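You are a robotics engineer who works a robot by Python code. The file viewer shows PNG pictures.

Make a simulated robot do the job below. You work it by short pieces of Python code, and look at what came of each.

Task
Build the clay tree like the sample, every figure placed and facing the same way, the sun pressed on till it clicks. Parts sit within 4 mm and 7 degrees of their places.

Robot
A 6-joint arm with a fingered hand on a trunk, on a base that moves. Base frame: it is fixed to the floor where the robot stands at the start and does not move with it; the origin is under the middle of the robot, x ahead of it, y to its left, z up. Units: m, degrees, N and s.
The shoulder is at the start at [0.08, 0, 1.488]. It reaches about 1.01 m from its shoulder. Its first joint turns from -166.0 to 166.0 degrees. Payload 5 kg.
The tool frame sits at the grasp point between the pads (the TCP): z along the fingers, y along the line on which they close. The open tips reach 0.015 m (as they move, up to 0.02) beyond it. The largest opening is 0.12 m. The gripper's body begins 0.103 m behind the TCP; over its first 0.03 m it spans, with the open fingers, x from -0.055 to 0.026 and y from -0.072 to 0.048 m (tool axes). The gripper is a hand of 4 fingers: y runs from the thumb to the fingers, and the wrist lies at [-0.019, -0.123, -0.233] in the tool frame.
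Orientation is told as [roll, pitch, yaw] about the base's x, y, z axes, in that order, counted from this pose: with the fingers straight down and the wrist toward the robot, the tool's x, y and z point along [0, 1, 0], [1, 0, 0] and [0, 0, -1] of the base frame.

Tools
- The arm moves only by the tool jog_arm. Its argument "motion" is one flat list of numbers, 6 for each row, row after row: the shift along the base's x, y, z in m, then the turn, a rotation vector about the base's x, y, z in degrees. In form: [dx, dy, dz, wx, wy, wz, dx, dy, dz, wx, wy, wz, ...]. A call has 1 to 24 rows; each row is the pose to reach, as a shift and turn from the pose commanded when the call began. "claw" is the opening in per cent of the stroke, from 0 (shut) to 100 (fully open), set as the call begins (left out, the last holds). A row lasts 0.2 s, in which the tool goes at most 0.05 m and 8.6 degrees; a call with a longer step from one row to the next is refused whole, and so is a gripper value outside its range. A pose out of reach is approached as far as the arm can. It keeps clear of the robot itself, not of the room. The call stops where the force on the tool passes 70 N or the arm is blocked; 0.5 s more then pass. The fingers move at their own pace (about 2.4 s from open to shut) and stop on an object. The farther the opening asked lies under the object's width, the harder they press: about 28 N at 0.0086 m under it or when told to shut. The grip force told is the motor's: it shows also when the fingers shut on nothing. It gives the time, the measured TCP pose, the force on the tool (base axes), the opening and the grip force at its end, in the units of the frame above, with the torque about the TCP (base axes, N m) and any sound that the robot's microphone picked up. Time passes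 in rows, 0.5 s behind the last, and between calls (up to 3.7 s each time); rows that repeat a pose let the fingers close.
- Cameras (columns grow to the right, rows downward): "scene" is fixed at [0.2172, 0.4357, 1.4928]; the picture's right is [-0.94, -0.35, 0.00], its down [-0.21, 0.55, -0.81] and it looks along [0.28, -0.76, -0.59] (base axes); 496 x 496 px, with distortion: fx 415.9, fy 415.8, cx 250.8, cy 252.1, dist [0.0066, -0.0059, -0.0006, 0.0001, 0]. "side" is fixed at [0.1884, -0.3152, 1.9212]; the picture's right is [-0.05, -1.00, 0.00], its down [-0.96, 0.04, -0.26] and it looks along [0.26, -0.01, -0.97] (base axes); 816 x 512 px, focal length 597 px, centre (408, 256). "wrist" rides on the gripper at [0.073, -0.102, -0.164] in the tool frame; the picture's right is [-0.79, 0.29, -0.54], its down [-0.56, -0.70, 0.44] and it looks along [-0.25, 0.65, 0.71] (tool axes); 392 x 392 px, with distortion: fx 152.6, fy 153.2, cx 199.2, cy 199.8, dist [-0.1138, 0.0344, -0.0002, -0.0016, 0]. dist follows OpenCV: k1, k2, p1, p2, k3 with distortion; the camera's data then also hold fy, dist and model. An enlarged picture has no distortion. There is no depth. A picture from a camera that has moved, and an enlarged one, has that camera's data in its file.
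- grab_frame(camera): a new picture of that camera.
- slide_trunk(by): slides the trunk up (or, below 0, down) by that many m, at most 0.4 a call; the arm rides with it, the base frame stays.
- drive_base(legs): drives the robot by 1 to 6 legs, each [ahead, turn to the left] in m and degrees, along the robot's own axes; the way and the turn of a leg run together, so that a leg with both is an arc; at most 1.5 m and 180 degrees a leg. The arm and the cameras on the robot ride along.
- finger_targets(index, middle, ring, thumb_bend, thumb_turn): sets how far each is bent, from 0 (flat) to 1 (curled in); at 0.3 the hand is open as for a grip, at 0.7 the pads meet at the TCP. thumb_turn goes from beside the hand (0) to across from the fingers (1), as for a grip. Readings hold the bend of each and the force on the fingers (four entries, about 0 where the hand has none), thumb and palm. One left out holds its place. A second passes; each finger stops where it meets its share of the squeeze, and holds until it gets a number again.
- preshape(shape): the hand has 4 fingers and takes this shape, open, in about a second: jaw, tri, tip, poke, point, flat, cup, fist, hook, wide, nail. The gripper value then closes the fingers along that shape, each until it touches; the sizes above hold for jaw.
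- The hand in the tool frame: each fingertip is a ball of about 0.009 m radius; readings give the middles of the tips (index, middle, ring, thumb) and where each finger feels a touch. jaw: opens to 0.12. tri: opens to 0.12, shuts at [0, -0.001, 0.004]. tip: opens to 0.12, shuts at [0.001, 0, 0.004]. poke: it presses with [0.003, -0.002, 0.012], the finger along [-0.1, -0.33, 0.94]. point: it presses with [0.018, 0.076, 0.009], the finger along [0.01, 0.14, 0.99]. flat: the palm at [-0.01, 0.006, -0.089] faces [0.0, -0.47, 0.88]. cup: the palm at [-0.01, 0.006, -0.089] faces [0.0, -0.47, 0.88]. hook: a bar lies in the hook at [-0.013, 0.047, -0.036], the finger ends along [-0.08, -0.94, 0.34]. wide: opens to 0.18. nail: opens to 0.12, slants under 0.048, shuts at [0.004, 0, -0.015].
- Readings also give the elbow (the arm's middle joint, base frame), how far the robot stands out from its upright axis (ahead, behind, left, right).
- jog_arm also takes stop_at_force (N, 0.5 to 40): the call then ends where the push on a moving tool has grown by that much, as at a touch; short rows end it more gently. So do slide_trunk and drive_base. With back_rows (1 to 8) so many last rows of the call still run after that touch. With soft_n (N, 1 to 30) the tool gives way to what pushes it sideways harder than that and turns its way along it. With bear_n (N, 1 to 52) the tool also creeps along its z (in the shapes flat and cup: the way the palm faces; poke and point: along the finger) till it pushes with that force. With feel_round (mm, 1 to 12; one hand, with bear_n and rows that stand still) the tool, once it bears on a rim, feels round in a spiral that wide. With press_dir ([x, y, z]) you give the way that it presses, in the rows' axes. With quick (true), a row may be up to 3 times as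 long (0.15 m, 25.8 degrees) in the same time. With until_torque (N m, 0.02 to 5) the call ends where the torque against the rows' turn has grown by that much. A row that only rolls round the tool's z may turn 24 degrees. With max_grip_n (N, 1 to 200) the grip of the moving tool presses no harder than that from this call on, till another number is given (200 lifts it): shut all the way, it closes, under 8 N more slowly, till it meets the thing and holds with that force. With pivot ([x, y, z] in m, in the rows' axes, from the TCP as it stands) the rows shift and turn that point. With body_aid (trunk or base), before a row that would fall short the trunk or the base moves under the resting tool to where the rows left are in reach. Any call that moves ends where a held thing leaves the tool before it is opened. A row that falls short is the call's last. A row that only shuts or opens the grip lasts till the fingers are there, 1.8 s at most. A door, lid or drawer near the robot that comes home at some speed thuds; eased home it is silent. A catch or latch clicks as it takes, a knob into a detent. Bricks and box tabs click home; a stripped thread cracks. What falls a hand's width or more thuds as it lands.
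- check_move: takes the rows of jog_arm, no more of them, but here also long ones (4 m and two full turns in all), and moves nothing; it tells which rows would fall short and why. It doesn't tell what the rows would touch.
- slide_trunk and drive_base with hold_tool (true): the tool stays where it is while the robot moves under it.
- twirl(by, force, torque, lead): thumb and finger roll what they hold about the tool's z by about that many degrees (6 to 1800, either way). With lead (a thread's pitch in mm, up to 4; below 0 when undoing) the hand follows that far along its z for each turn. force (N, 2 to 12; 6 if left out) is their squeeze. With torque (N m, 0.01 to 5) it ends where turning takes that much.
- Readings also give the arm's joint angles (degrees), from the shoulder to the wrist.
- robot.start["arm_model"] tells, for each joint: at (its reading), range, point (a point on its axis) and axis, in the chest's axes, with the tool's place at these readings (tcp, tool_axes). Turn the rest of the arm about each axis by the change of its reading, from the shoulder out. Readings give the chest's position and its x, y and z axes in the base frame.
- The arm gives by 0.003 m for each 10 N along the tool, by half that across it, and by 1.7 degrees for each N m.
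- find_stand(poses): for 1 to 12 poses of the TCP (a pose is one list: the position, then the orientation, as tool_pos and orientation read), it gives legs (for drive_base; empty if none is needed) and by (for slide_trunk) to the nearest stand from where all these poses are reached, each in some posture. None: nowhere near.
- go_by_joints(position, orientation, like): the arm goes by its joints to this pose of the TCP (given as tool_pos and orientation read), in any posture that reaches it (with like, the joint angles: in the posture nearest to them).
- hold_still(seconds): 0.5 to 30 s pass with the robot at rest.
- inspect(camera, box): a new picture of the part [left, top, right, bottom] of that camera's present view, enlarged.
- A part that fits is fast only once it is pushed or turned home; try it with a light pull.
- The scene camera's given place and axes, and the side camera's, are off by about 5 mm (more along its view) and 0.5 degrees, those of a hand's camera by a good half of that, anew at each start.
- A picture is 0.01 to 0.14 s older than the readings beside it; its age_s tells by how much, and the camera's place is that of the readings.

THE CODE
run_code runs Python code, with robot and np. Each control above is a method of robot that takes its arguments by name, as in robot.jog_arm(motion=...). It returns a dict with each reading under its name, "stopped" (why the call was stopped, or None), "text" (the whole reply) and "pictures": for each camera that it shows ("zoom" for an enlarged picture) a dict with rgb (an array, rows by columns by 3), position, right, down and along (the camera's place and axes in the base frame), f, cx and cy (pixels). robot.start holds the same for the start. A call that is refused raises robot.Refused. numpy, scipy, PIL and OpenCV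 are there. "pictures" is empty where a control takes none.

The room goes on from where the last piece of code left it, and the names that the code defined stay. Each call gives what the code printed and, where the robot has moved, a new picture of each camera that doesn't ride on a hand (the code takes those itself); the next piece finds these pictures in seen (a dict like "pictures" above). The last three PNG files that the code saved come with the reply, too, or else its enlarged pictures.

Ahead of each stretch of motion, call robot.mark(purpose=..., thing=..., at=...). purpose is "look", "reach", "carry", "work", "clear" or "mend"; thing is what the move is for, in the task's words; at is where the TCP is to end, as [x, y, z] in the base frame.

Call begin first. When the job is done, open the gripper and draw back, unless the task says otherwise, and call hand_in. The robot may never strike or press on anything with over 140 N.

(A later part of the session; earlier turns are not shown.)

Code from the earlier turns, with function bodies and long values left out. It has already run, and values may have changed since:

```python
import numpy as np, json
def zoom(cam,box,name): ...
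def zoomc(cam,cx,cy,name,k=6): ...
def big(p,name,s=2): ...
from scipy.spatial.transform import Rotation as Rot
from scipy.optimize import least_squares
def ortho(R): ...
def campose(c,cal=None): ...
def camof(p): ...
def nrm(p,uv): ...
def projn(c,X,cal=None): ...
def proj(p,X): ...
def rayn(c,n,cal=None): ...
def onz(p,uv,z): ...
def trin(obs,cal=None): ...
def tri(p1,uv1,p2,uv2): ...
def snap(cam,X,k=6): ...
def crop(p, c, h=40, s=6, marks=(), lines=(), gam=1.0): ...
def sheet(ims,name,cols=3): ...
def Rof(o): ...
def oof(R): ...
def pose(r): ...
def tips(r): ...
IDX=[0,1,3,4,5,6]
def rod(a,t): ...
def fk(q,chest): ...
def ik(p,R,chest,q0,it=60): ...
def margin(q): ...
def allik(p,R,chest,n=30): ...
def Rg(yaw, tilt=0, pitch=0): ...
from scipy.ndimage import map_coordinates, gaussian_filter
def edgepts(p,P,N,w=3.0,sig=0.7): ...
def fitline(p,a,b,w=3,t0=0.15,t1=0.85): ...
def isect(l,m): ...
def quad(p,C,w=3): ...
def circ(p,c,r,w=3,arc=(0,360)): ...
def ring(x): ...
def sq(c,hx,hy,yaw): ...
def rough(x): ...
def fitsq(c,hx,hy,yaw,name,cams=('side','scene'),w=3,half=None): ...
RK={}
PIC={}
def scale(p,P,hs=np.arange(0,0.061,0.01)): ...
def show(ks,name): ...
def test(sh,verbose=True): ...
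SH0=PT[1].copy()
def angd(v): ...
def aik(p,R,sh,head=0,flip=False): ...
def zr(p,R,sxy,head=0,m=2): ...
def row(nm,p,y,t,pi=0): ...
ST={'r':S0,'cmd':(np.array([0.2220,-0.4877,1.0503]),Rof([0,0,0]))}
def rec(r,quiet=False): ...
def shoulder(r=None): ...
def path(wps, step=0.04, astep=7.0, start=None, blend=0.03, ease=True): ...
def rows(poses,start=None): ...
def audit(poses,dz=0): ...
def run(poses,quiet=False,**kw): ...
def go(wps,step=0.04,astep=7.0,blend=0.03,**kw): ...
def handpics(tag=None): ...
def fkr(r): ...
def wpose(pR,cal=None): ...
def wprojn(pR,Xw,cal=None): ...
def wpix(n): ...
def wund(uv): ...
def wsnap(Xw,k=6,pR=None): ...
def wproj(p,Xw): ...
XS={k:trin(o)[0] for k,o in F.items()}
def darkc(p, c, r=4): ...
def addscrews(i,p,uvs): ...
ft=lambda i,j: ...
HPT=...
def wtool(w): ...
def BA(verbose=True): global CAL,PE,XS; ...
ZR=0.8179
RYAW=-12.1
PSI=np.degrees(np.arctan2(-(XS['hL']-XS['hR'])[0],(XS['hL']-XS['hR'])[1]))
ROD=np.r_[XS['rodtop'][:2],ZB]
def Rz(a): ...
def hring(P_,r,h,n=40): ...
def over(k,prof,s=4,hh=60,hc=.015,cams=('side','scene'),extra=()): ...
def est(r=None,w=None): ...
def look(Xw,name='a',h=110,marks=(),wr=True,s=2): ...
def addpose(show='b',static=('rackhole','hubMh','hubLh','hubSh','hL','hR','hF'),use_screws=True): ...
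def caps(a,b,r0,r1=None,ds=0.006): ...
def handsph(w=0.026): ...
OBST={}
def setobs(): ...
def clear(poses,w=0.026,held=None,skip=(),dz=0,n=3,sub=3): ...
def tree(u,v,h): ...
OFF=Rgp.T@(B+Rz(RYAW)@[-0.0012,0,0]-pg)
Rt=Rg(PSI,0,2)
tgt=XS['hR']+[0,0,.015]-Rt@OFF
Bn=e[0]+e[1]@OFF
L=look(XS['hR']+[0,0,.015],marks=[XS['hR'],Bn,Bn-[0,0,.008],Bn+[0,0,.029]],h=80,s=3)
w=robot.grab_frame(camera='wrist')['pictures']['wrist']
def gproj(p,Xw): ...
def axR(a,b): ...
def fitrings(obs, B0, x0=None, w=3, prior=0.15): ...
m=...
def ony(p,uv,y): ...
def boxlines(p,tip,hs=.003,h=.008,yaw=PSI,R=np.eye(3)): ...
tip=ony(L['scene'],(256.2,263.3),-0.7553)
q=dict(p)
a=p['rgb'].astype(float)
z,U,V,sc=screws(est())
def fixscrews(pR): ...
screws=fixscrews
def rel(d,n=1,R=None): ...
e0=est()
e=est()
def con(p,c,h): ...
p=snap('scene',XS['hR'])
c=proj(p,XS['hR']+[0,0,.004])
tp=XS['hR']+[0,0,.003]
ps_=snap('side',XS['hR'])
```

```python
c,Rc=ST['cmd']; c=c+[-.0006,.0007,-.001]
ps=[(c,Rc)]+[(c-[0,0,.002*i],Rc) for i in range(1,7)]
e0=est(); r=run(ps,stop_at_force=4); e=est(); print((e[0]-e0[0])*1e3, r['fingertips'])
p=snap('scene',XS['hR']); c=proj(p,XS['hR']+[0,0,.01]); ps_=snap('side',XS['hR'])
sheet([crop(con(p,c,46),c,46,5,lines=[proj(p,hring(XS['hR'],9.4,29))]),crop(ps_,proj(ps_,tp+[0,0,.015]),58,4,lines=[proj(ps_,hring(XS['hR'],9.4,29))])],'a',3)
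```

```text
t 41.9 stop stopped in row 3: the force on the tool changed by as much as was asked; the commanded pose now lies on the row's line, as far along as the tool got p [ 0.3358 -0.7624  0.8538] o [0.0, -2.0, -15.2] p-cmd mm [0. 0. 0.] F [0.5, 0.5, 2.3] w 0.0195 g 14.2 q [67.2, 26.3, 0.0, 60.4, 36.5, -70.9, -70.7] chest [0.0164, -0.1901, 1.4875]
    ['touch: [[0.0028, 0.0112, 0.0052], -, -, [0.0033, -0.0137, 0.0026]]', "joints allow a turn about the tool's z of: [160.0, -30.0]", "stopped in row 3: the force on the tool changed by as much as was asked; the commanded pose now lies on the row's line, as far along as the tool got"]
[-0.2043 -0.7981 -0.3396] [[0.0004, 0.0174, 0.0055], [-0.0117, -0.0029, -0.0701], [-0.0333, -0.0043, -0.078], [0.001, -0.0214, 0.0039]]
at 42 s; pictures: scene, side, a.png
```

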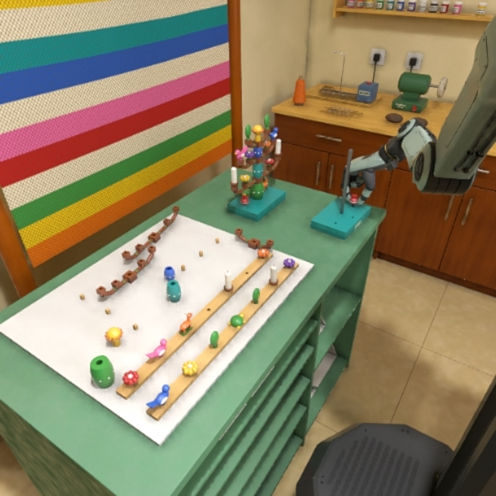

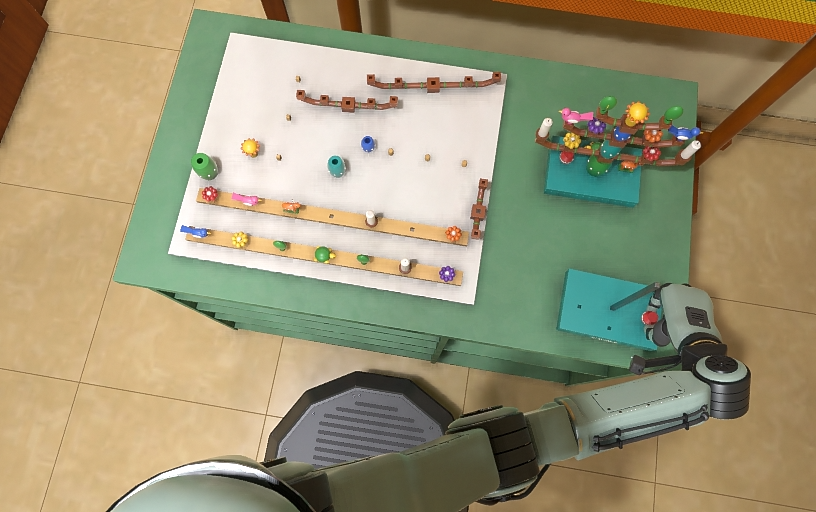

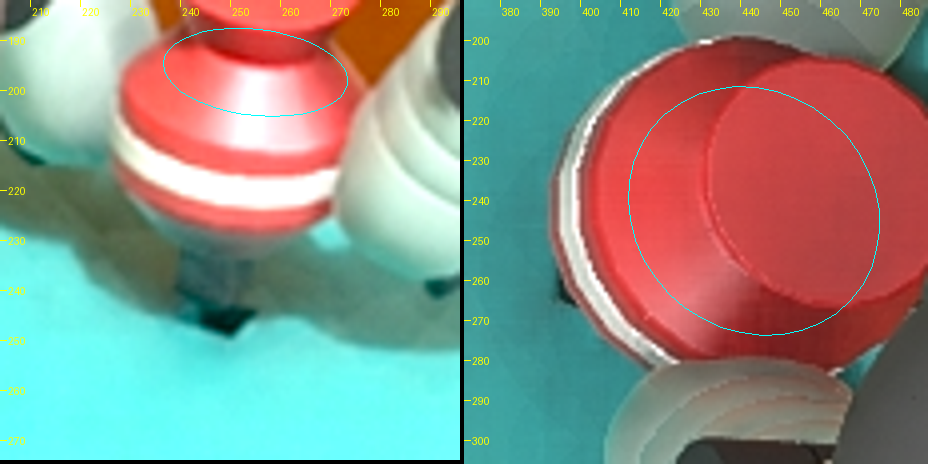

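```python
e=est(); Bn=e[0]+e[1]@OFF; print('kinematic',(Bn-XS['hR'])*1e3)
c=proj(p,XS['hR']+[0,0,.003]); q=con(p,c,16)
ims=[crop(q,c,16,12)]+[crop(q,c,16,12,lines=boxlines(p,XS['hR']+[dx,dy,0])+boxlines(p,XS['hR'],.0035,0)) for dx,dy in((.0005,-.002),(.0005,-.0035))]
sheet(ims,'a',3)
print('top',(onz(ps_,(461.3,235.3),Bn[2]+.029)-XS['hR'])*1e3, 'rest',(onz(PIC['pot']['side'],(410,245),ZR+.029)-RK['pot'])*1e3)
pw=wsnap(XS['hR']+[0,0,.008],6,e); crop(pw,(196,196),130,3,lines=boxlines(pw,XS['hR'],.0035,0)+boxlines(pw,XS['hR']+[.0005,-.003,0]),gam=.7).save('b.png')
```

```text
kinematic [ 1.1112 -3.7833  8.595 ]
top [ 0.792  -2.0659 37.595 ] rest [ 0.6616  0.0789 29.    ]
at 42 s; pictures: a.png, b.png
```

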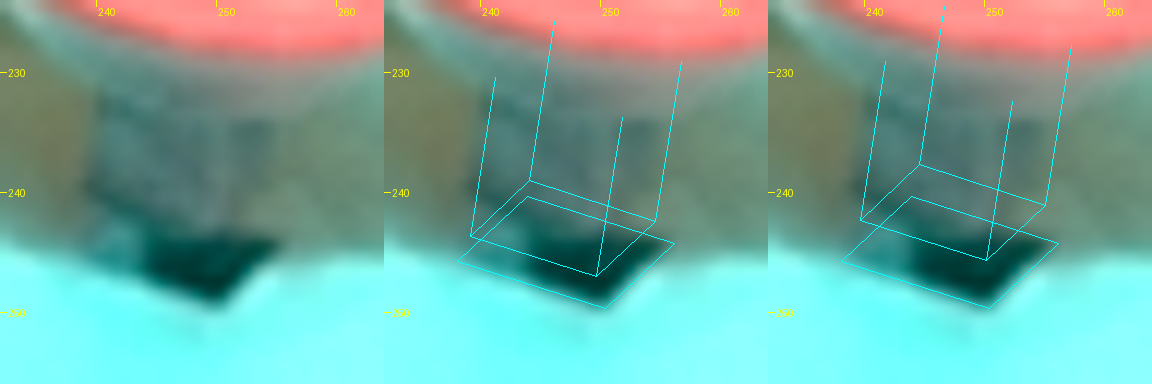

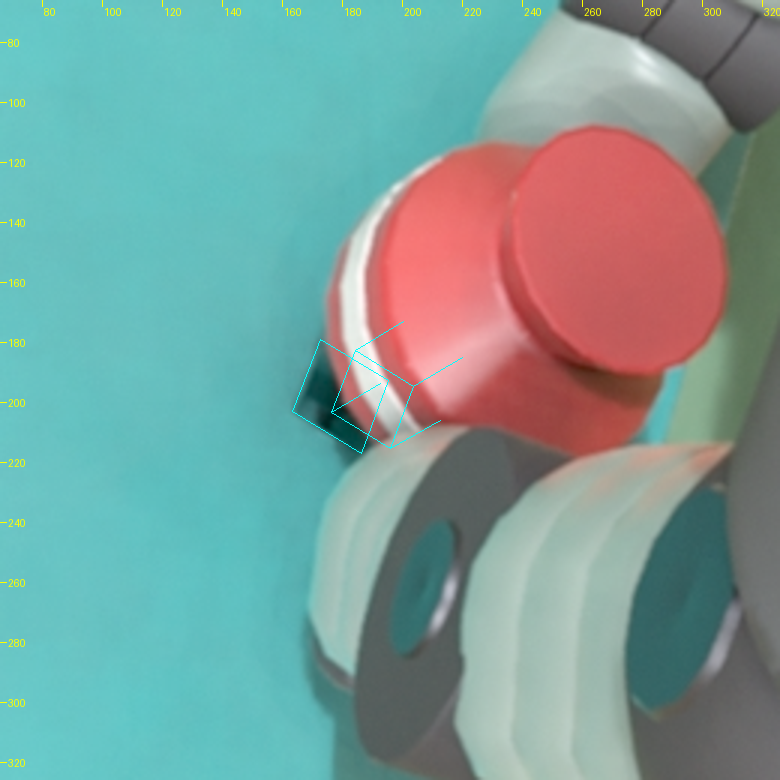

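```python
c,Rc=ST['cmd']; c1=c+[-.0004,.003,.002]
ps=[(c+[0,0,.002],Rc),(c1,Rc),(c1,Rc)]+[(c1-[0,0,.0022*i],Rc) for i in range(1,7)]
robot.mark(purpose='carry',thing='pot',at=(c1-[0,0,.011]).tolist())
e0=est(); r=run(ps,stop_at_force=4); e=est(); print((e[0]-e0[0])*1e3, r['fingertips'])
p=snap('scene',XS['hR']); c=proj(p,XS['hR']+[0,0,.01]); ps_=snap('side',XS['hR'])
sheet([crop(con(p,c,46),c,46,5,lines=[proj(p,hring(XS['hR'],9.4,29))]),crop(ps_,proj(ps_,tp+[0,0,.015]),58,4,lines=[proj(ps_,hring(XS['hR'],9.4,29))])],'a',3)
```

```text
t 44.4 stop stopped in row 9: the force on the tool changed by as much as was asked; the commanded pose now lies on the row's line, as far along as the tool got p [ 0.3347 -0.7593  0.8466] o [0.0, -2.0, -15.2] p-cmd mm [0. 0. 0.] F [1.2, -1.4, 0.0] w 0.0211 g 13.7 q [67.3, 25.9, 0.0, 59.8, 36.7, -70.1, -71.3] chest [0.0166, -0.1904, 1.4874]
    ['touch: [[0.0028, 0.0111, 0.0051], -, -, [0.0023, -0.0154, 0.0038]]', "joints allow a turn about the tool's z of: [160.0, -30.0]", "stopped in row 9: the force on the tool changed by as much as was asked; the commanded pose now lies on the row's line, as far along as the tool got"]
[-1.0729  3.2524 -7.6004] [[0.0022, 0.0183, 0.0055], [-0.0117, -0.0029, -0.0701], [-0.0333, -0.0043, -0.078], [0.0006, -0.0212, 0.0032]]
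at 44 s; pictures: scene, side, a.png
```

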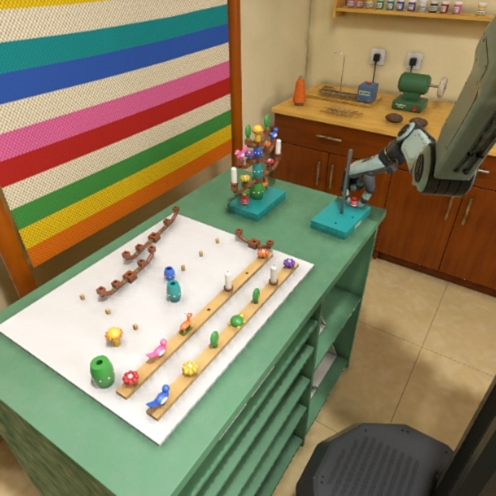

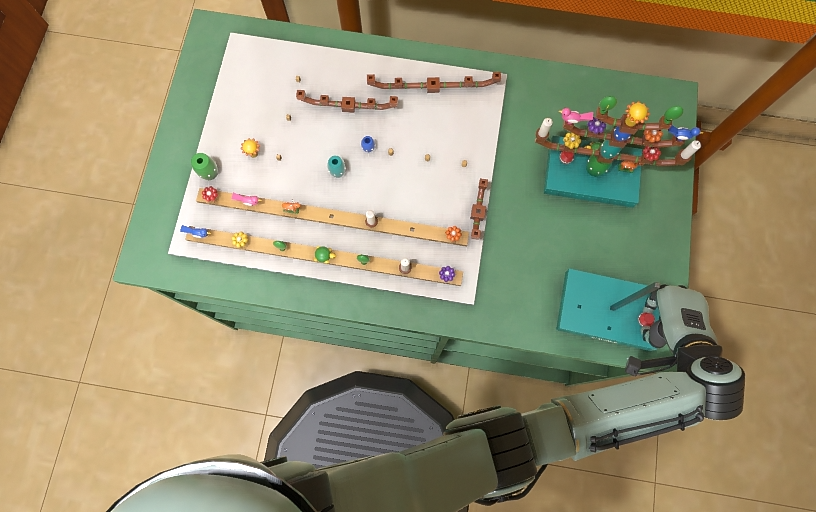

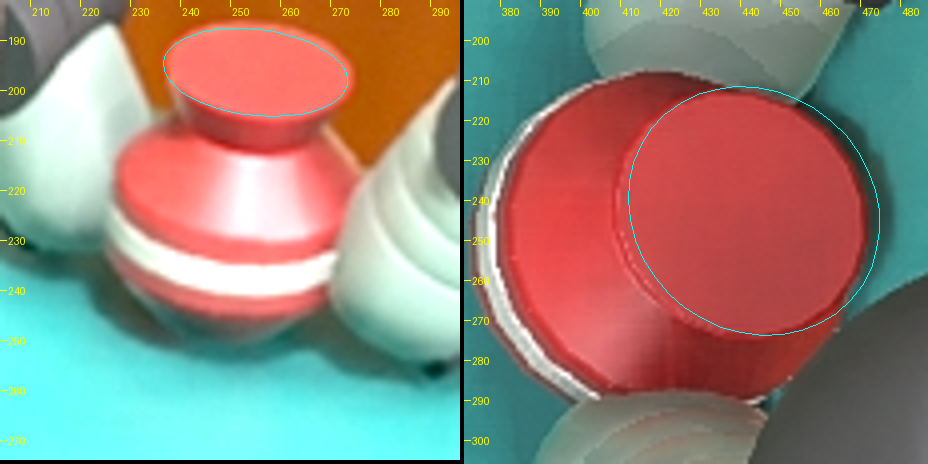

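```python
def loc(k,Xw): return (Rz(-RYAW)@(Xw-RK[k])*1e3).round(1)
a,b=PIC['turtle']['side'],PIC['turtle']['scene']
for nm,u,v in(('foot rear near',(381,299),(231,311)),('foot front near',(448,311),(296,274)),('head',(483,276),(281,240)),('eye near',(489,287.5),(295.3,234))):
    print(nm,loc('turtle',tri(a,u,b,v)[0]),tri(a,u,b,v)[1])
print('feet',[loc('turtle',onz(a,u,ZR+.0035)) for u in((381,299),(448,311),(464,239),(387,228))],[loc('turtle',onz(b,u,ZR+.0035)) for u in((207,285),(261,311),(296,274))])
def ell(r,c,h0,n=7): return [(r*np.cos(t),h0+c*np.sin(t)) for t in np.linspace(-0.5,1.3,n)]
ims=over('turtle',ell(15.3,11,7.5),s=5,hh=70,hc=.008)
sheet(ims,'a',2)
```

```text
foot rear near [-4.4 11.7 -3.2] 0.010836573040948743
foot front near [-10.6 -13.    0.9] 0.0003318251405916839
head [  2.1 -22.1   3.9] 0.0007341180998193614
eye near [ -2.2 -25.3   6.8] 0.00043234830536897266
feet [array([-11.1,   8.3,   3.5]), array([-11.4, -13.5,   3.5]), array([ 12.8, -13.7,   3.5]), array([12.2, 11.3,  3.5])] [array([12.5, 11.6,  3.5]), array([-11.6,  11.5,   3.5]), array([-11.9, -10.9,   3.5])]
at 44 s; pictures: a.png
```

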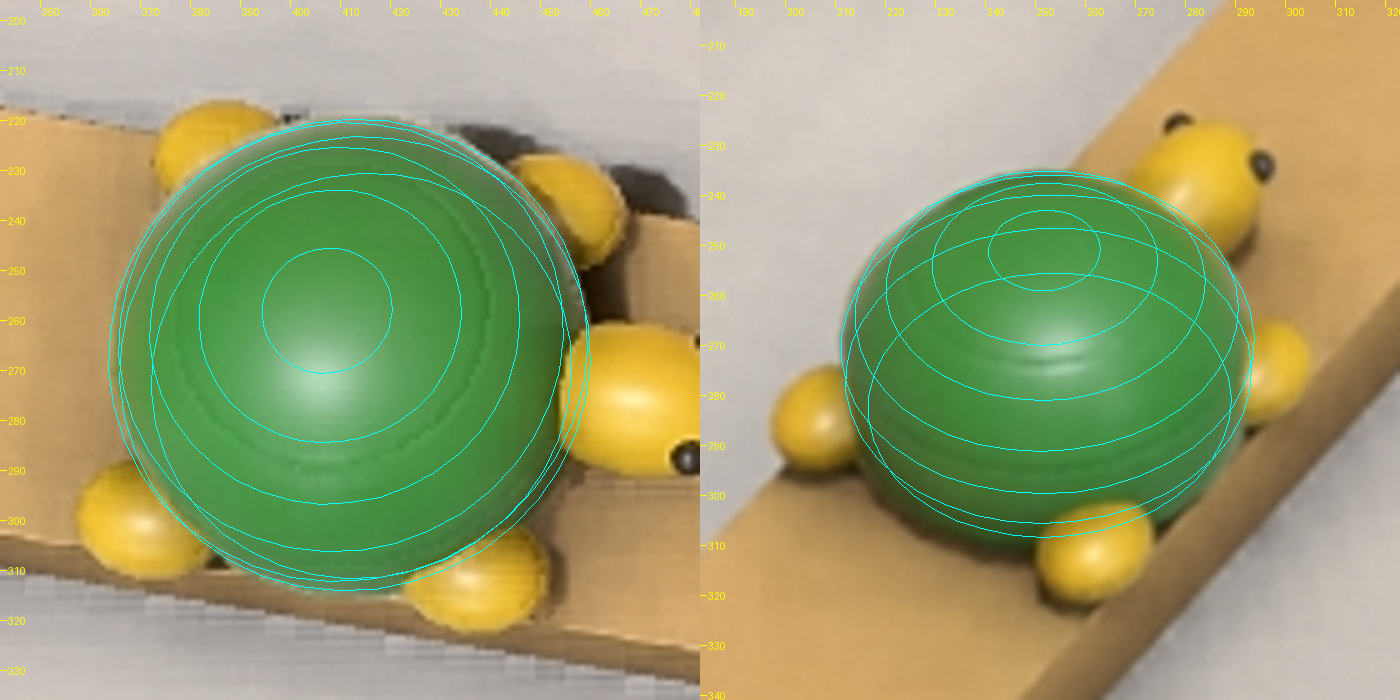

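```python
TIPC=np.array([0.0007,-0.002,0.0043])   # middle between the two tips when holding
def tcp_for(pt,R): return np.array(pt)-R@TIPC
OBST['potP']=caps(XS['hR']+[0,0,.012],XS['hR']+[0,0,.017],.013)
OBST['rod']=np.concatenate([caps(ROD+Rz(PSI)@[a,b,0],ROD+Rz(PSI)@[a,b,.209],.002,ds=.003) for a in(-.0023,.0023) for b in(-.0023,.0023)])
def clear1(pR,w,skip=(),n=3):
    old=ST['cmd']; ST['cmd']=pR; v=clear([pR],w,skip=skip,n=n,sub=1); ST['cmd']=old; return v
for al in(25,30,35,45):
  for t in(20,30):
    R=Rg(PSI-al,t,2); print(al,t,end=' '); clear1((tcp_for(XS['hF']+[0,0,.010],R),R),.034)
    R=Rg(RYAW-al,t,2); print('      ',end=''); clear1((tcp_for(RK['turtle']+[0,0,.010],R),R),.044,skip=('turtle',),n=2)
```

```text
25 20 clearance [(('index', 'rod'), 3, 0), (('curl', 'potP'), 12, 0), (('index', 'potP'), 18, 0)]
      clearance [(('curl', 'leafA'), 2, 0), (('palm', 'leafA'), 26, 0)]
25 30 clearance [(('index', 'rod'), 3, 0), (('curl', 'potP'), 7, 0), (('index', 'potP'), 14, 0)]
      clearance [(('curl', 'leafA'), -8, 0), (('palm', 'leafA'), 14, 0)]
30 20 clearance [(('index', 'rod'), 5, 0), (('curl', 'potP'), 15, 0), (('index', 'potP'), 15, 0)]
      clearance [(('curl', 'leafA'), 0, 0), (('palm', 'leafA'), 27, 0)]
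30 30 clearance [(('index', 'rod'), 6, 0), (('curl', 'potP'), 10, 0), (('index', 'potP'), 12, 0)]
      clearance [(('curl', 'leafA'), -9, 0), (('palm', 'leafA'), 17, 0)]
35 20 clearance [(('index', 'rod'), 8, 0), (('index', 'potP'), 13, 0), (('curl', 'potP'), 16, 0)]
      clearance [(('curl', 'leafA'), -1, 0), (('palm', 'leafA'), 29, 0)]
35 30 clearance [(('index', 'rod'), 8, 0), (('index', 'potP'), 10, 0), (('curl', 'potP'), 11, 0)]
      clearance [(('curl', 'leafA'), -7, 0), (('palm', 'leafA'), 20, 0)]
45 20 clearance [(('index', 'potP'), 9, 0), (('index', 'rod'), 13, 0), (('curl', 'potP'), 19, 0)]
      clearance [(('curl', 'leafA'), 4, 0), (('index', 'leafA'), 27, 0)]
45 30 clearance [(('index', 'potP'), 7, 0), (('index', 'rod'), 13, 0), (('curl', 'potP'), 16, 0)]
      clearance [(('curl', 'leafA'), 1, 0), (('index', 'leafA'), 20, 0)]
at 44 s; pictures: none, as the robot has not moved
```

```python
for al in(28,33,40):
  for t in(10,14):
    R=Rg(PSI-al,t,2); print(al,t,end=' '); clear1((tcp_for(XS['hF']+[0,0,.010],R),R),.034,n=4)
    R=Rg(RYAW-al,t,2); print('      ',end=''); clear1((tcp_for(RK['turtle']+[0,0,.010],R),R),.044,skip=('turtle',),n=2)
ims=over('leafA',[(5.5,0),(11,26),(2,48)],s=3,hh=80,hc=.025)+over('candleA',[(11.5,4),(11.5,10),(8,52),(1,60)],s=3,hh=80,hc=.03)
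sheet(ims,'a',4)
p=snap('scene',pose(ST['r'])[0]+[0,0,.05],5); e=est(); H=np.concatenate([v for k,v in handsph().items() if k in('index','thumb','curl')])
crop(p,(248,248),200,2,marks=proj(p,e[0]+H[:,:3]@e[1].T)).save('b.png')
```

```text
28 10 clearance [(('index', 'rod'), 3, 0), (('palm', 'rod'), 4, 0), (('index', 'potP'), 19, 0), (('curl', 'potP'), 19, 0)]
      clearance [(('curl', 'leafA'), 10, 0), (('palm', 'leafA'), 39, 0)]
28 14 clearance [(('index', 'rod'), 4, 0), (('palm', 'rod'), 11, 0), (('curl', 'potP'), 17, 0), (('index', 'potP'), 18, 0)]
      clearance [(('curl', 'leafA'), 6, 0), (('palm', 'leafA'), 34, 0)]
33 10 clearance [(('index', 'rod'), 6, 0), (('palm', 'rod'), 7, 0), (('index', 'potP'), 16, 0), (('curl', 'potP'), 21, 0)]
      clearance [(('curl', 'leafA'), 9, 0), (('palm', 'leafA'), 40, 0)]
33 14 clearance [(('index', 'rod'), 6, 0), (('palm', 'rod'), 14, 0), (('index', 'potP'), 15, 0), (('curl', 'potP'), 19, 0)]
      clearance [(('curl', 'leafA'), 5, 0), (('palm', 'leafA'), 35, 0)]
40 10 clearance [(('index', 'rod'), 10, 0), (('palm', 'rod'), 10, 0), (('index', 'potP'), 13, 0), (('curl', 'potP'), 21, 0)]
      clearance [(('curl', 'leafA'), 9, 0), (('index', 'leafA'), 39, 0)]
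40 14 clearance [(('index', 'rod'), 10, 0), (('index', 'potP'), 12, 0), (('palm', 'rod'), 18, 0), (('curl', 'potP'), 19, 0)]
      clearance [(('curl', 'leafA'), 5, 0), (('index', 'leafA'), 36, 0)]
at 44 s; pictures: a.png, b.png
```

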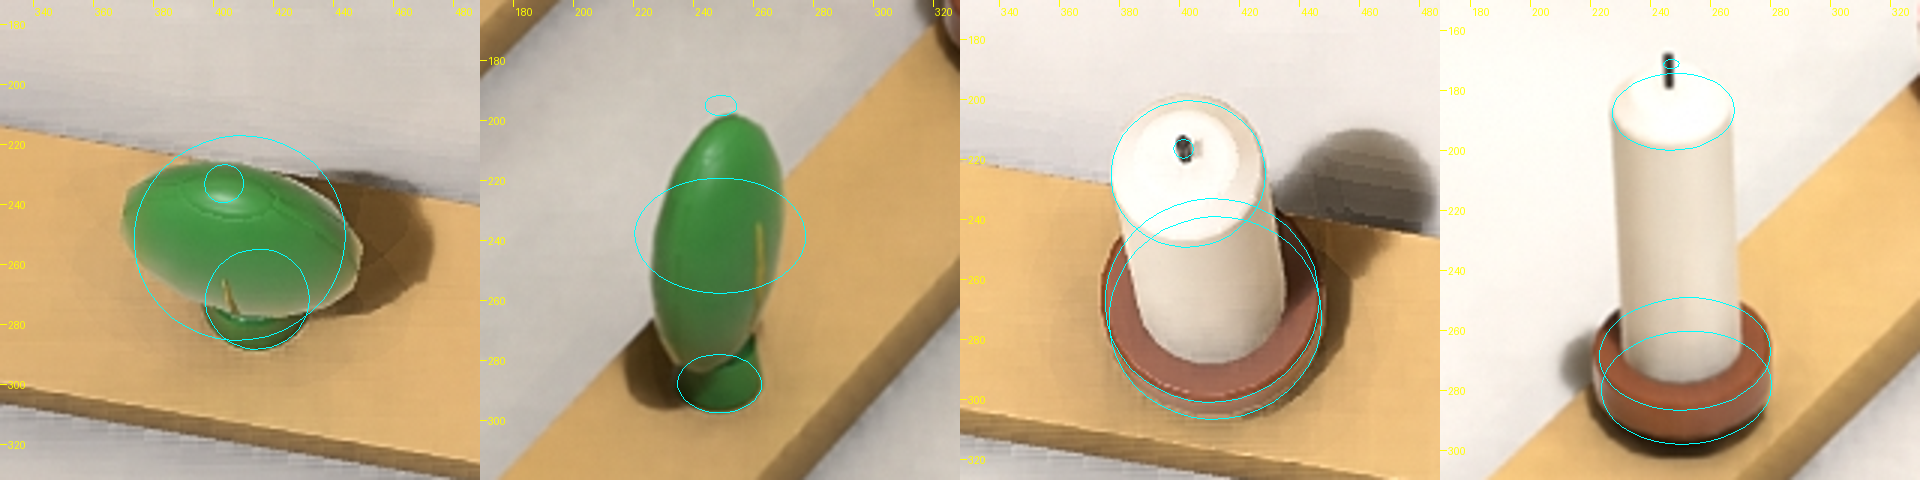

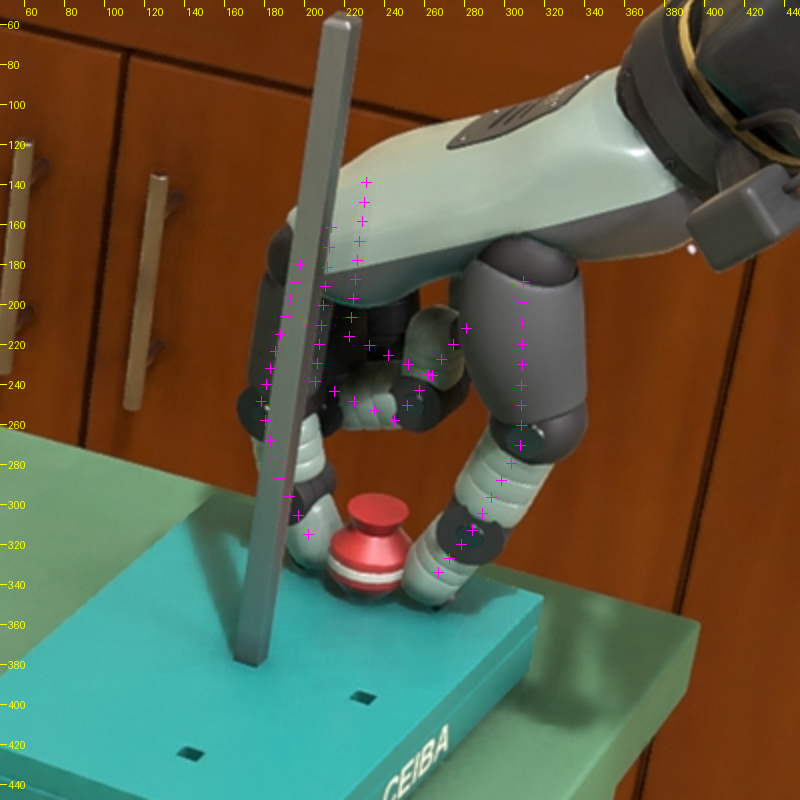

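```python
ERR=[]
def anchor():
    e=est(); ST['cmd']=(e[0],ST['cmd'][1]); return e
def note_err(tag):
    e=est(); d=e[0]-ST['cmd'][0]; ERR.append((tag,ST['cmd'],d,ST['r']['joint angles'])); print(tag,'est-cmd mm',(d*1e3).round(1),'deg',np.degrees(Rot.from_matrix(e[1]@ST['cmd'][1].T).as_rotvec()).round(2)); return e
ST['cmd']=(est()[0],Rt)
AL,TT=33,13
Rk=Rg(RYAW-AL,TT,2); g=tcp_for(RK['turtle']+[0,0,.0102],Rk)
c=ST['cmd'][0]
p1=[(c,Rt)]*2+[(c+[0,0,.008],Rt)]+path([(c+[0,0,.04],Rt),(tree(-.06,-.10,.075),Rt)],start=(c+[0,0,.008],Rt),step=.025,ease=False,blend=.015)
p2=path([(tree(.05,-.125,.10),Rt),(np.array([.42,-.33,.935]),Rg(-35,8,2)),(g+[0,0,.075],Rk),(g+[0,0,.025],Rk)],start=p1[-1],step=.047,blend=.03)
ps=p1+p2; audit(ps); cl=clear(ps,.046,skip=('potP',))
assert cl>0.004
robot.mark(purpose='clear',thing='pot',at=p1[-1][0].tolist())
run(p1,claw=40,quiet=True)
robot.mark(purpose='reach',thing='turtle',at=g.tolist())
run(p2); note_err('turtle hover'); addpose(static=('rackhole','hubMh','hubLh')); anchor()
run(path([(g+[0,0,.012],Rk),(g,Rk)],step=.013,ease=False)); note_err('turtle grasp')
T=tips(ST['r']); L=look(RK['turtle']+[0,0,.01],marks=[T[0],T[3],RK['turtle']+[0,0,.0185]]); print([loc('turtle',t) for t in T[[0,3]]])
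```

```text
rows 24 margin 16.9 qmin [-29. -24.  60. -31. -93. -71.] qmax [ 76.  26. 130.  37. -66.  73.] maxstep 17.0
clearance [(('thumb', 'turtle'), 16, 23), (('index', 'turtle'), 18, 23), (('curl', 'leafA'), 24, 23)]
t 49.6 stop None p [ 0.3622 -0.4333  0.9326] o [4.7, -2.1, -28.2] p-cmd mm [-126.8 -266.4   75.4] F [-0.5, 0.4, 0.2] w 0.048 g 0.1 q [44.8, -18.8, 0.0, 126.8, 21.5, -74.7, -25.8] chest [0.0163, -0.1899, 1.4875]
    ["out of reach, approached as far as the arm can: row 8 (row 8: the arm would meet the robot's body; short by 0.009 m and 1.0 degrees)", "joints allow a turn about the tool's z of: [0.0, -70.0]"]
turtle hover est-cmd mm [-125.3 -266.6   75. ] deg [-6.79  4.81 17.02]
screws [np.True_, np.True_, np.True_, np.True_] [-2.5  -0.55]
rackhole True [-0.5  1.8]
hubMh True [-0.6  2.1]
hubLh True [-0.8  2.7]
t 50.0 stop None p [ 0.362  -0.4334  0.9325] o [5.0, -2.3, -28.2] p-cmd mm [-125.3 -263.1   90.4] F [0.6, -0.3, 0.5] w 0.048 g 0.1 q [45.1, -18.7, 0.0, 126.7, 21.9, -75.0, -25.9] chest [0.0153, -0.1904, 1.489]
    ["out of reach, approached as far as the arm can: row 1 (row 1: the arm would meet the robot's body; short by 0.012 m and 0.0 degrees)", "joints allow a turn about the tool's z of: [0.0, -70.0]"]
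t 50.2 stop None p [ 0.3635 -0.4353  0.9326] o [5.1, -2.2, -28.2] p-cmd mm [-125.5 -268.4  100.4] F [-0.4, 0.4, -0.2] w 0.048 g 0.1 q [45.1, -18.7, 0.0, 126.7, 21.9, -75.0, -25.9] chest [0.0167, -0.1908, 1.4887]
    ["out of reach, approached as far as the arm can: row 1 (row 1: the arm would meet the robot's body; short by 0.012 m and 0.0 degrees)", "joints allow a turn about the tool's z of: [0.0, -70.0]"]
turtle grasp est-cmd mm [-125.  -267.5  100.3] deg [-6.47  4.58 17.04]
[array([ -33.7, -299.4,  111. ]), array([ -98. , -281.7,  109.3])]
at 50 s; pictures: scene, side, b.png, a.png
```

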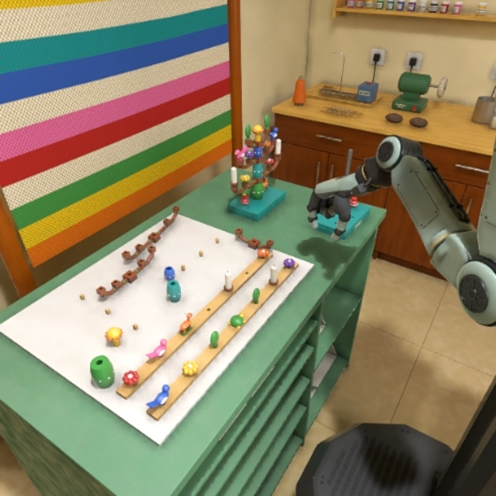

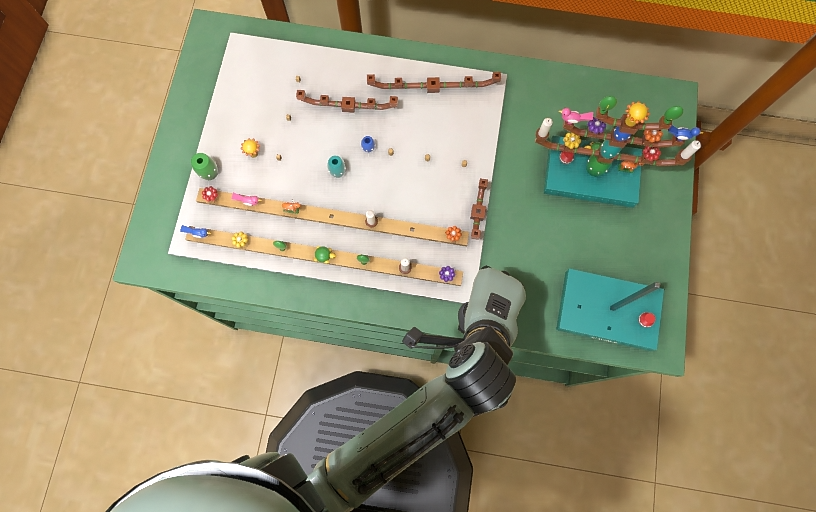

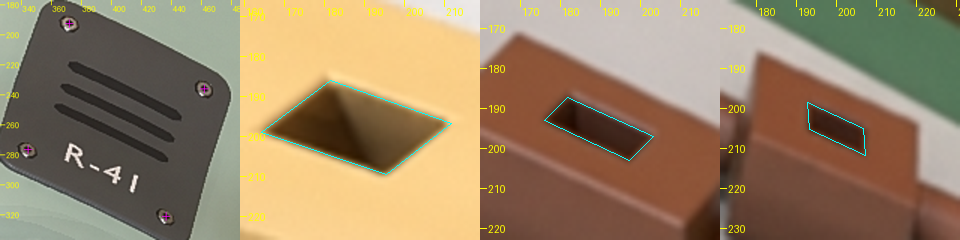

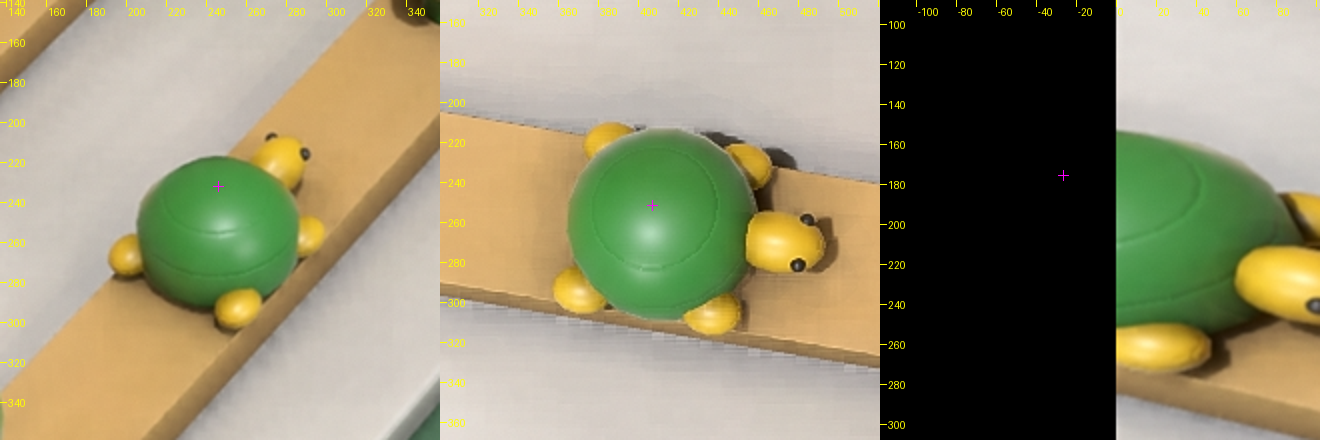

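```python
def chk(poses,start=None,verbose=True):
    ok=True
    for i in range(0,len(poses),24):
        t=robot.check_move(motion=rows(poses[i:i+24]))['text']
        if not t.startswith('every row is in reach'):
            ok=False
            if verbose: print('CHECK',i,t)
    return ok
def run(poses,quiet=False,check=True,**kw):
    if check and not chk(poses): raise Exception('rows fall short')
    r=None
    for i in range(0,len(poses),24):
        ch=poses[i:i+24]
        r=robot.jog_arm(motion=rows(ch),**kw)
        short='out of reach' in r['text']
        ST['cmd']=ch[-1] if not (r['stopped'] or short) else pose(r)
        rec(r,quiet and not(short or r['stopped']))
        if short: raise Exception('fell short')
        if r['stopped']:
            if not any(k in kw for k in('stop_at_force','bear_n')): raise Exception('stopped: '+r['stopped'])
            break
    return r
ST['cmd']=est()
for via in ([.43,-.40,.935],[.45,-.38,.935]):
    ps=path([(np.array(via),Rg(-28,5,2)),(g+[.02,-.06,.085],Rg(-38,9,2)),(g+[0,0,.05],Rk),(g+[0,0,.025],Rk),(g,Rk)],step=.047,blend=.02)
    audit(ps); print(chk(ps)); clear(ps,.046,skip=('turtle',))
sh,h=shoulder(); print(aik(g,Rk,sh,h))
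```

```text
rows 10 margin 20.7 qmin [-29. -18. 107. -32. -73. -21.] qmax [ 40. -15. 126.  19. -64.  75.] maxstep 15.0
CHECK 0 would fall short: row 1, 2, 3, 4, 5, 6, 7, 8, 9, 10 (row 1: the arm would meet the robot's body; short by 0.021 m and 0.0 degrees; another posture of the arm reaches the last pose; with body_aid the robot looks for a place from which the rows are in reach)
fingertips at the last pose, as now bent (base frame): [[0.512, -0.19, 0.828], [0.467, -0.18, 0.884], [0.447, -0.193, 0.888], [0.465, -0.143, 0.827]]
False
clearance [(('curl', 'leafA'), 6, 9), (('index', 'candleA'), 31, 6), (('palm', 'leafA'), 36, 9)]
rows 10 margin 20.5 qmin [-29. -18. 107. -32. -73. -21.] qmax [ 40. -15. 126.  19. -64.  75.] maxstep 15.0
CHECK 0 would fall short: row 1, 2, 3, 4, 5, 6, 7, 8, 9, 10 (row 1: the arm would meet the robot's body; short by 0.021 m and 0.0 degrees; another posture of the arm reaches the last pose; with body_aid the robot looks for a place from which the rows are in reach)
fingertips at the last pose, as now bent (base frame): [[0.512, -0.19, 0.828], [0.467, -0.18, 0.884], [0.447, -0.193, 0.888], [0.465, -0.143, 0.827]]
False
clearance [(('curl', 'leafA'), 6, 9), (('index', 'candleA'), 30, 6), (('palm', 'leafA'), 36, 9)]
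[-29.3723 -16.0856 106.5062 -32.4508 -64.2985  75.3764]
at 50 s; pictures: scene, side
```

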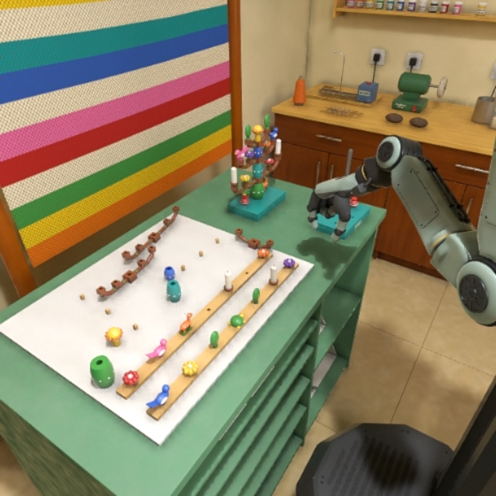

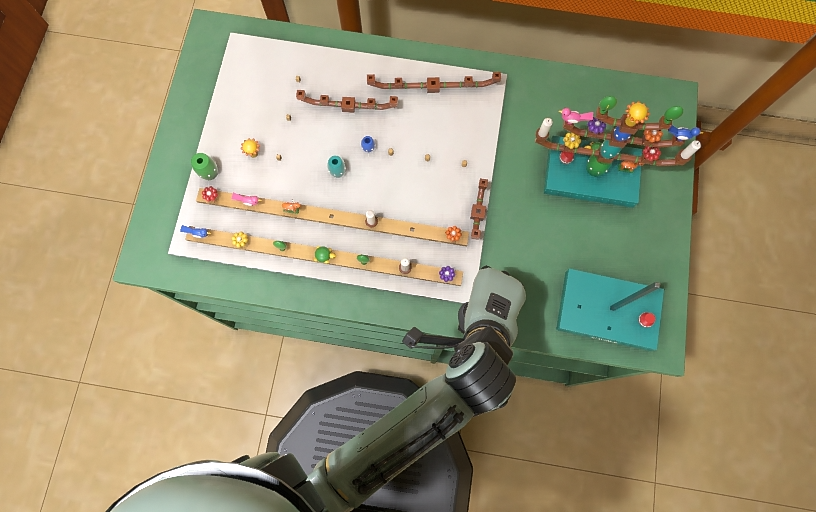

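```python
sh,h=shoulder()
def fkq(q):
    p,R,_,_=fk(q,np.zeros(3)); return Rz(h)@(p-SH0)+sh,Rz(h)@R
q0=np.array(ST['r']['joint angles'])[IDX]; print(q0)
def okpath(qs):
    ps=[fkq(q) for q in qs]; return robot.check_move(motion=rows(ps))['text']
for j1 in (45,30,15,0,-15,-30,-45):
    qs=[np.array([45,0,110,20,-75,-25.]),np.array([j1,0,110,0,-75,0.])]+[np.array([j1,j2,110,0,-75,0.]) for j2 in range(-4,-26,-1)]
    t=okpath(qs); 
    import re
    m=re.search(r'row (\d+)',t); print(j1, -4-(int(m.group(1))-3) if m else None, t[:60])
```

```text
[ 45.1 -18.7 126.7  21.9 -75.  -25.9]
45 -19 would fall short: row 18, 19, 20, 21, 22, 23, 24 (row 18: th
30 -17 would fall short: row 16, 17, 18, 19, 20, 21, 22, 23, 24 (ro
15 -17 would fall short: row 16, 17, 18, 19, 20, 21, 22, 23, 24 (ro
0 -18 would fall short: row 17, 18, 19, 20, 21, 22, 23, 24 (row 17
-15 -17 would fall short: row 16, 17, 18, 19, 20, 21, 22, 23, 24 (ro
-30 -17 would fall short: row 16, 17, 18, 19, 20, 21, 22, 23, 24 (ro
-45 -3 would fall short: row 2, 3, 4, 5, 6, 7, 8, 9, 10, 11, 12, 13
at 50 s; pictures: scene, side
```

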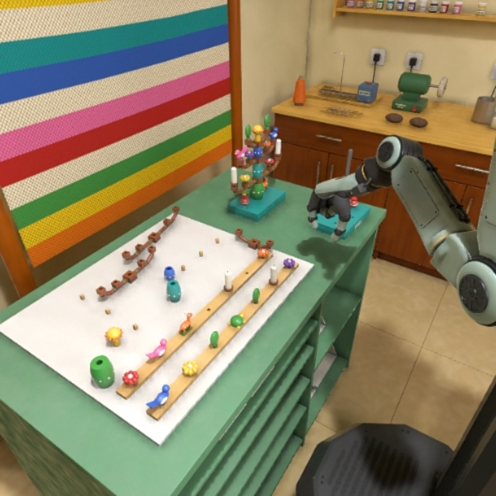

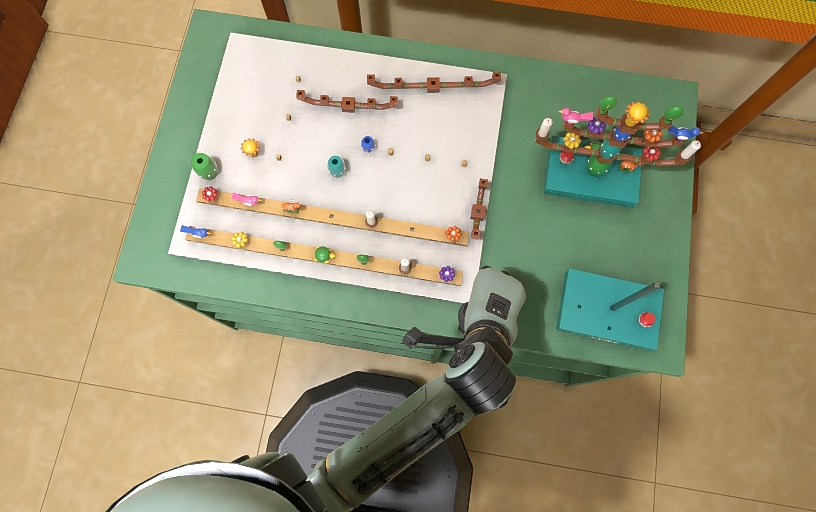

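```python
for t,pi in((13,2),(13,0),(12,0),(12,-1),(11,-1)):
    R=Rg(RYAW-33,t,pi); gg=tcp_for(RK['turtle']+[0,0,.0102],R)
    print(t,pi,[aik(gg+[0,0,z],R,sh,h)[1].round(1) for z in(0,.03,.06,.09)])
AL,TT,PI_=33,12,-0.5
Rk=Rg(RYAW-AL,TT,PI_); g=tcp_for(RK['turtle']+[0,0,.0102],Rk)
c=ST['cmd'][0]
ps=path([(c+[.06,.0,0],Rg(-28,5,1)),(np.array([.485,-.33,.93]),Rg(-34,8,0)),(g+[.012,-.02,.085],Rk),(g+[0,0,.05],Rk),(g+[0,0,.025],Rk)],step=.047,blend=.02)
audit(ps); print(chk(ps+[(g,Rk)])); clear(ps+[(g,Rk)],.046,skip=('turtle',))
```

```text
13 2 [np.float64(-16.1), np.float64(-16.4), np.float64(-16.2), np.float64(-15.7)]
13 0 [np.float64(-15.7), np.float64(-15.9), np.float64(-15.8), np.float64(-15.2)]
12 0 [np.float64(-15.3), np.float64(-15.4), np.float64(-15.3), np.float64(-14.7)]
12 -1 [np.float64(-15.1), np.float64(-15.2), np.float64(-15.0), np.float64(-14.4)]
11 -1 [np.float64(-14.6), np.float64(-14.7), np.float64(-14.5), np.float64(-13.8)]
rows 10 margin 21.9 qmin [-28. -17. 111. -28. -76. -22.] qmax [ 41. -13. 125.  19. -70.  69.] maxstep 14.0
True
clearance [(('curl', 'leafA'), 6, 10), (('palm', 'leafA'), 35, 10), (('index', 'candleA'), 39, 6)]
at 50 s; pictures: scene, side
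```

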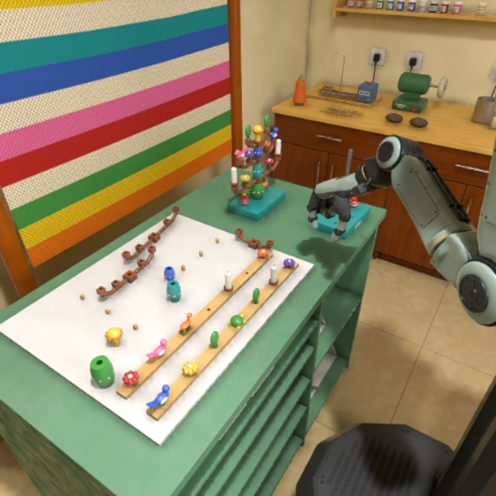

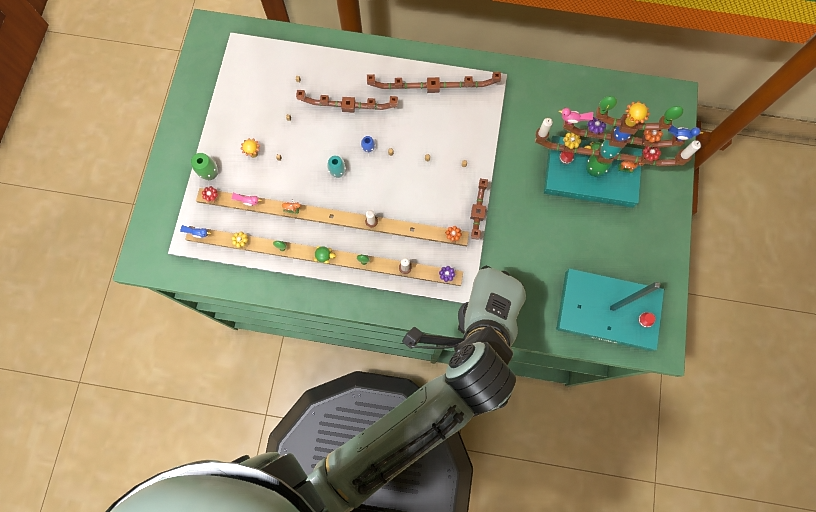

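```python
def est2(verbose=False):
    e=est()
    try: z,U,V,sc=screws(e)
    except Exception as ex: return e
    ok=np.array([(s>4 and np.linalg.norm(v-u-np.median(V-U,0))<1.5) for u,v,s in zip(U,V,sc)])
    if ok.sum()<3: 
        if verbose: print('no screws')
        return e
    Pw=np.array([e[0]+e[1]@HPT['sc%d'%k] for k in range(4)])[ok]
    s=least_squares(lambda d:np.r_[(proj(z,Pw+d)-V[ok]).mean(0)/0.9,d/0.0005],np.zeros(3),x_scale=.001)
    if verbose: print('screw shift mm',(s.x*1e3).round(2))
    return e[0]+s.x,e[1]
def anchor():
    e=est2(); ST['cmd']=(e[0],ST['cmd'][1]); return e
def note_err(tag):
    e=est2(True); d=e[0]-ST['cmd'][0]; ERR.append((tag,ST['cmd'],d,ST['r']['joint angles'])); print(tag,'est-cmd mm',(d*1e3).round(1),'deg',np.degrees(Rot.from_matrix(e[1]@ST['cmd'][1].T).as_rotvec()).round(2)); return e
ERR.clear()
robot.mark(purpose='reach',thing='turtle',at=g.tolist())
run(ps); e=note_err('turtle hover'); assert np.linalg.norm(e[0]-ST['cmd'][0])<.008
addpose(static=('rackhole','hubMh','hubLh')); ST['cmd']=e
run(path([(g+[0,0,.012],Rk),(g,Rk)],step=.013,ease=False)); e=note_err('turtle grasp')
T=e[0]+np.array(ST['r']['fingertips'])@e[1].T; L=look(RK['turtle']+[0,0,.01],marks=[T[0],T[3],RK['turtle']+[0,0,.0185]]); print([loc('turtle',t) for t in T[[0,3]]])
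```

```text
t 52.7 stop None p [ 0.4903 -0.1684  0.8561] o [12.0, 0.4, -45.1] p-cmd mm [ 1.1 -1.4 -1. ] F [-0.1, -0.2, 0.3] w 0.048 g 0.1 q [-27.8, -15.0, 0.0, 110.9, -28.4, -69.8, 69.4] chest [0.0169, -0.1905, 1.4887]
    ["joints allow a turn about the tool's z of: [70.0, 0.0]"]
screw shift mm [0.44 0.43 0.18]
turtle hover est-cmd mm [ 2.1  0.4 -0.6] deg [-0.09 -0.02 -0.1 ]
screws [np.True_, np.True_, np.True_, np.True_] [-2.1 -2.1]
rackhole True [1.8 0.9]
hubMh True [1.3 0. ]
hubLh True [ 0.4 -0.2]
t 53.6 stop None p [ 0.4888 -0.1684  0.8339] o [12.0, 0.5, -45.1] p-cmd mm [-0.4 -1.4  1.8] F [-0.3, -0.1, -0.6] w 0.048 g 0.1 q [-27.8, -15.1, 0.0, 107.2, -29.1, -66.5, 71.3] chest [0.0167, -0.1905, 1.4887]
    ["joints allow a turn about the tool's z of: [80.0, 0.0]"]
screw shift mm [-0.06  0.66  0.07]
turtle grasp est-cmd mm [0.2 0.2 1.9] deg [-0.06  0.04 -0.08]
[array([ 29.4, -18.8,  11.1]), array([-27.1,  16.8,  12.4])]
at 54 s; pictures: scene, side, b.png, a.png
```

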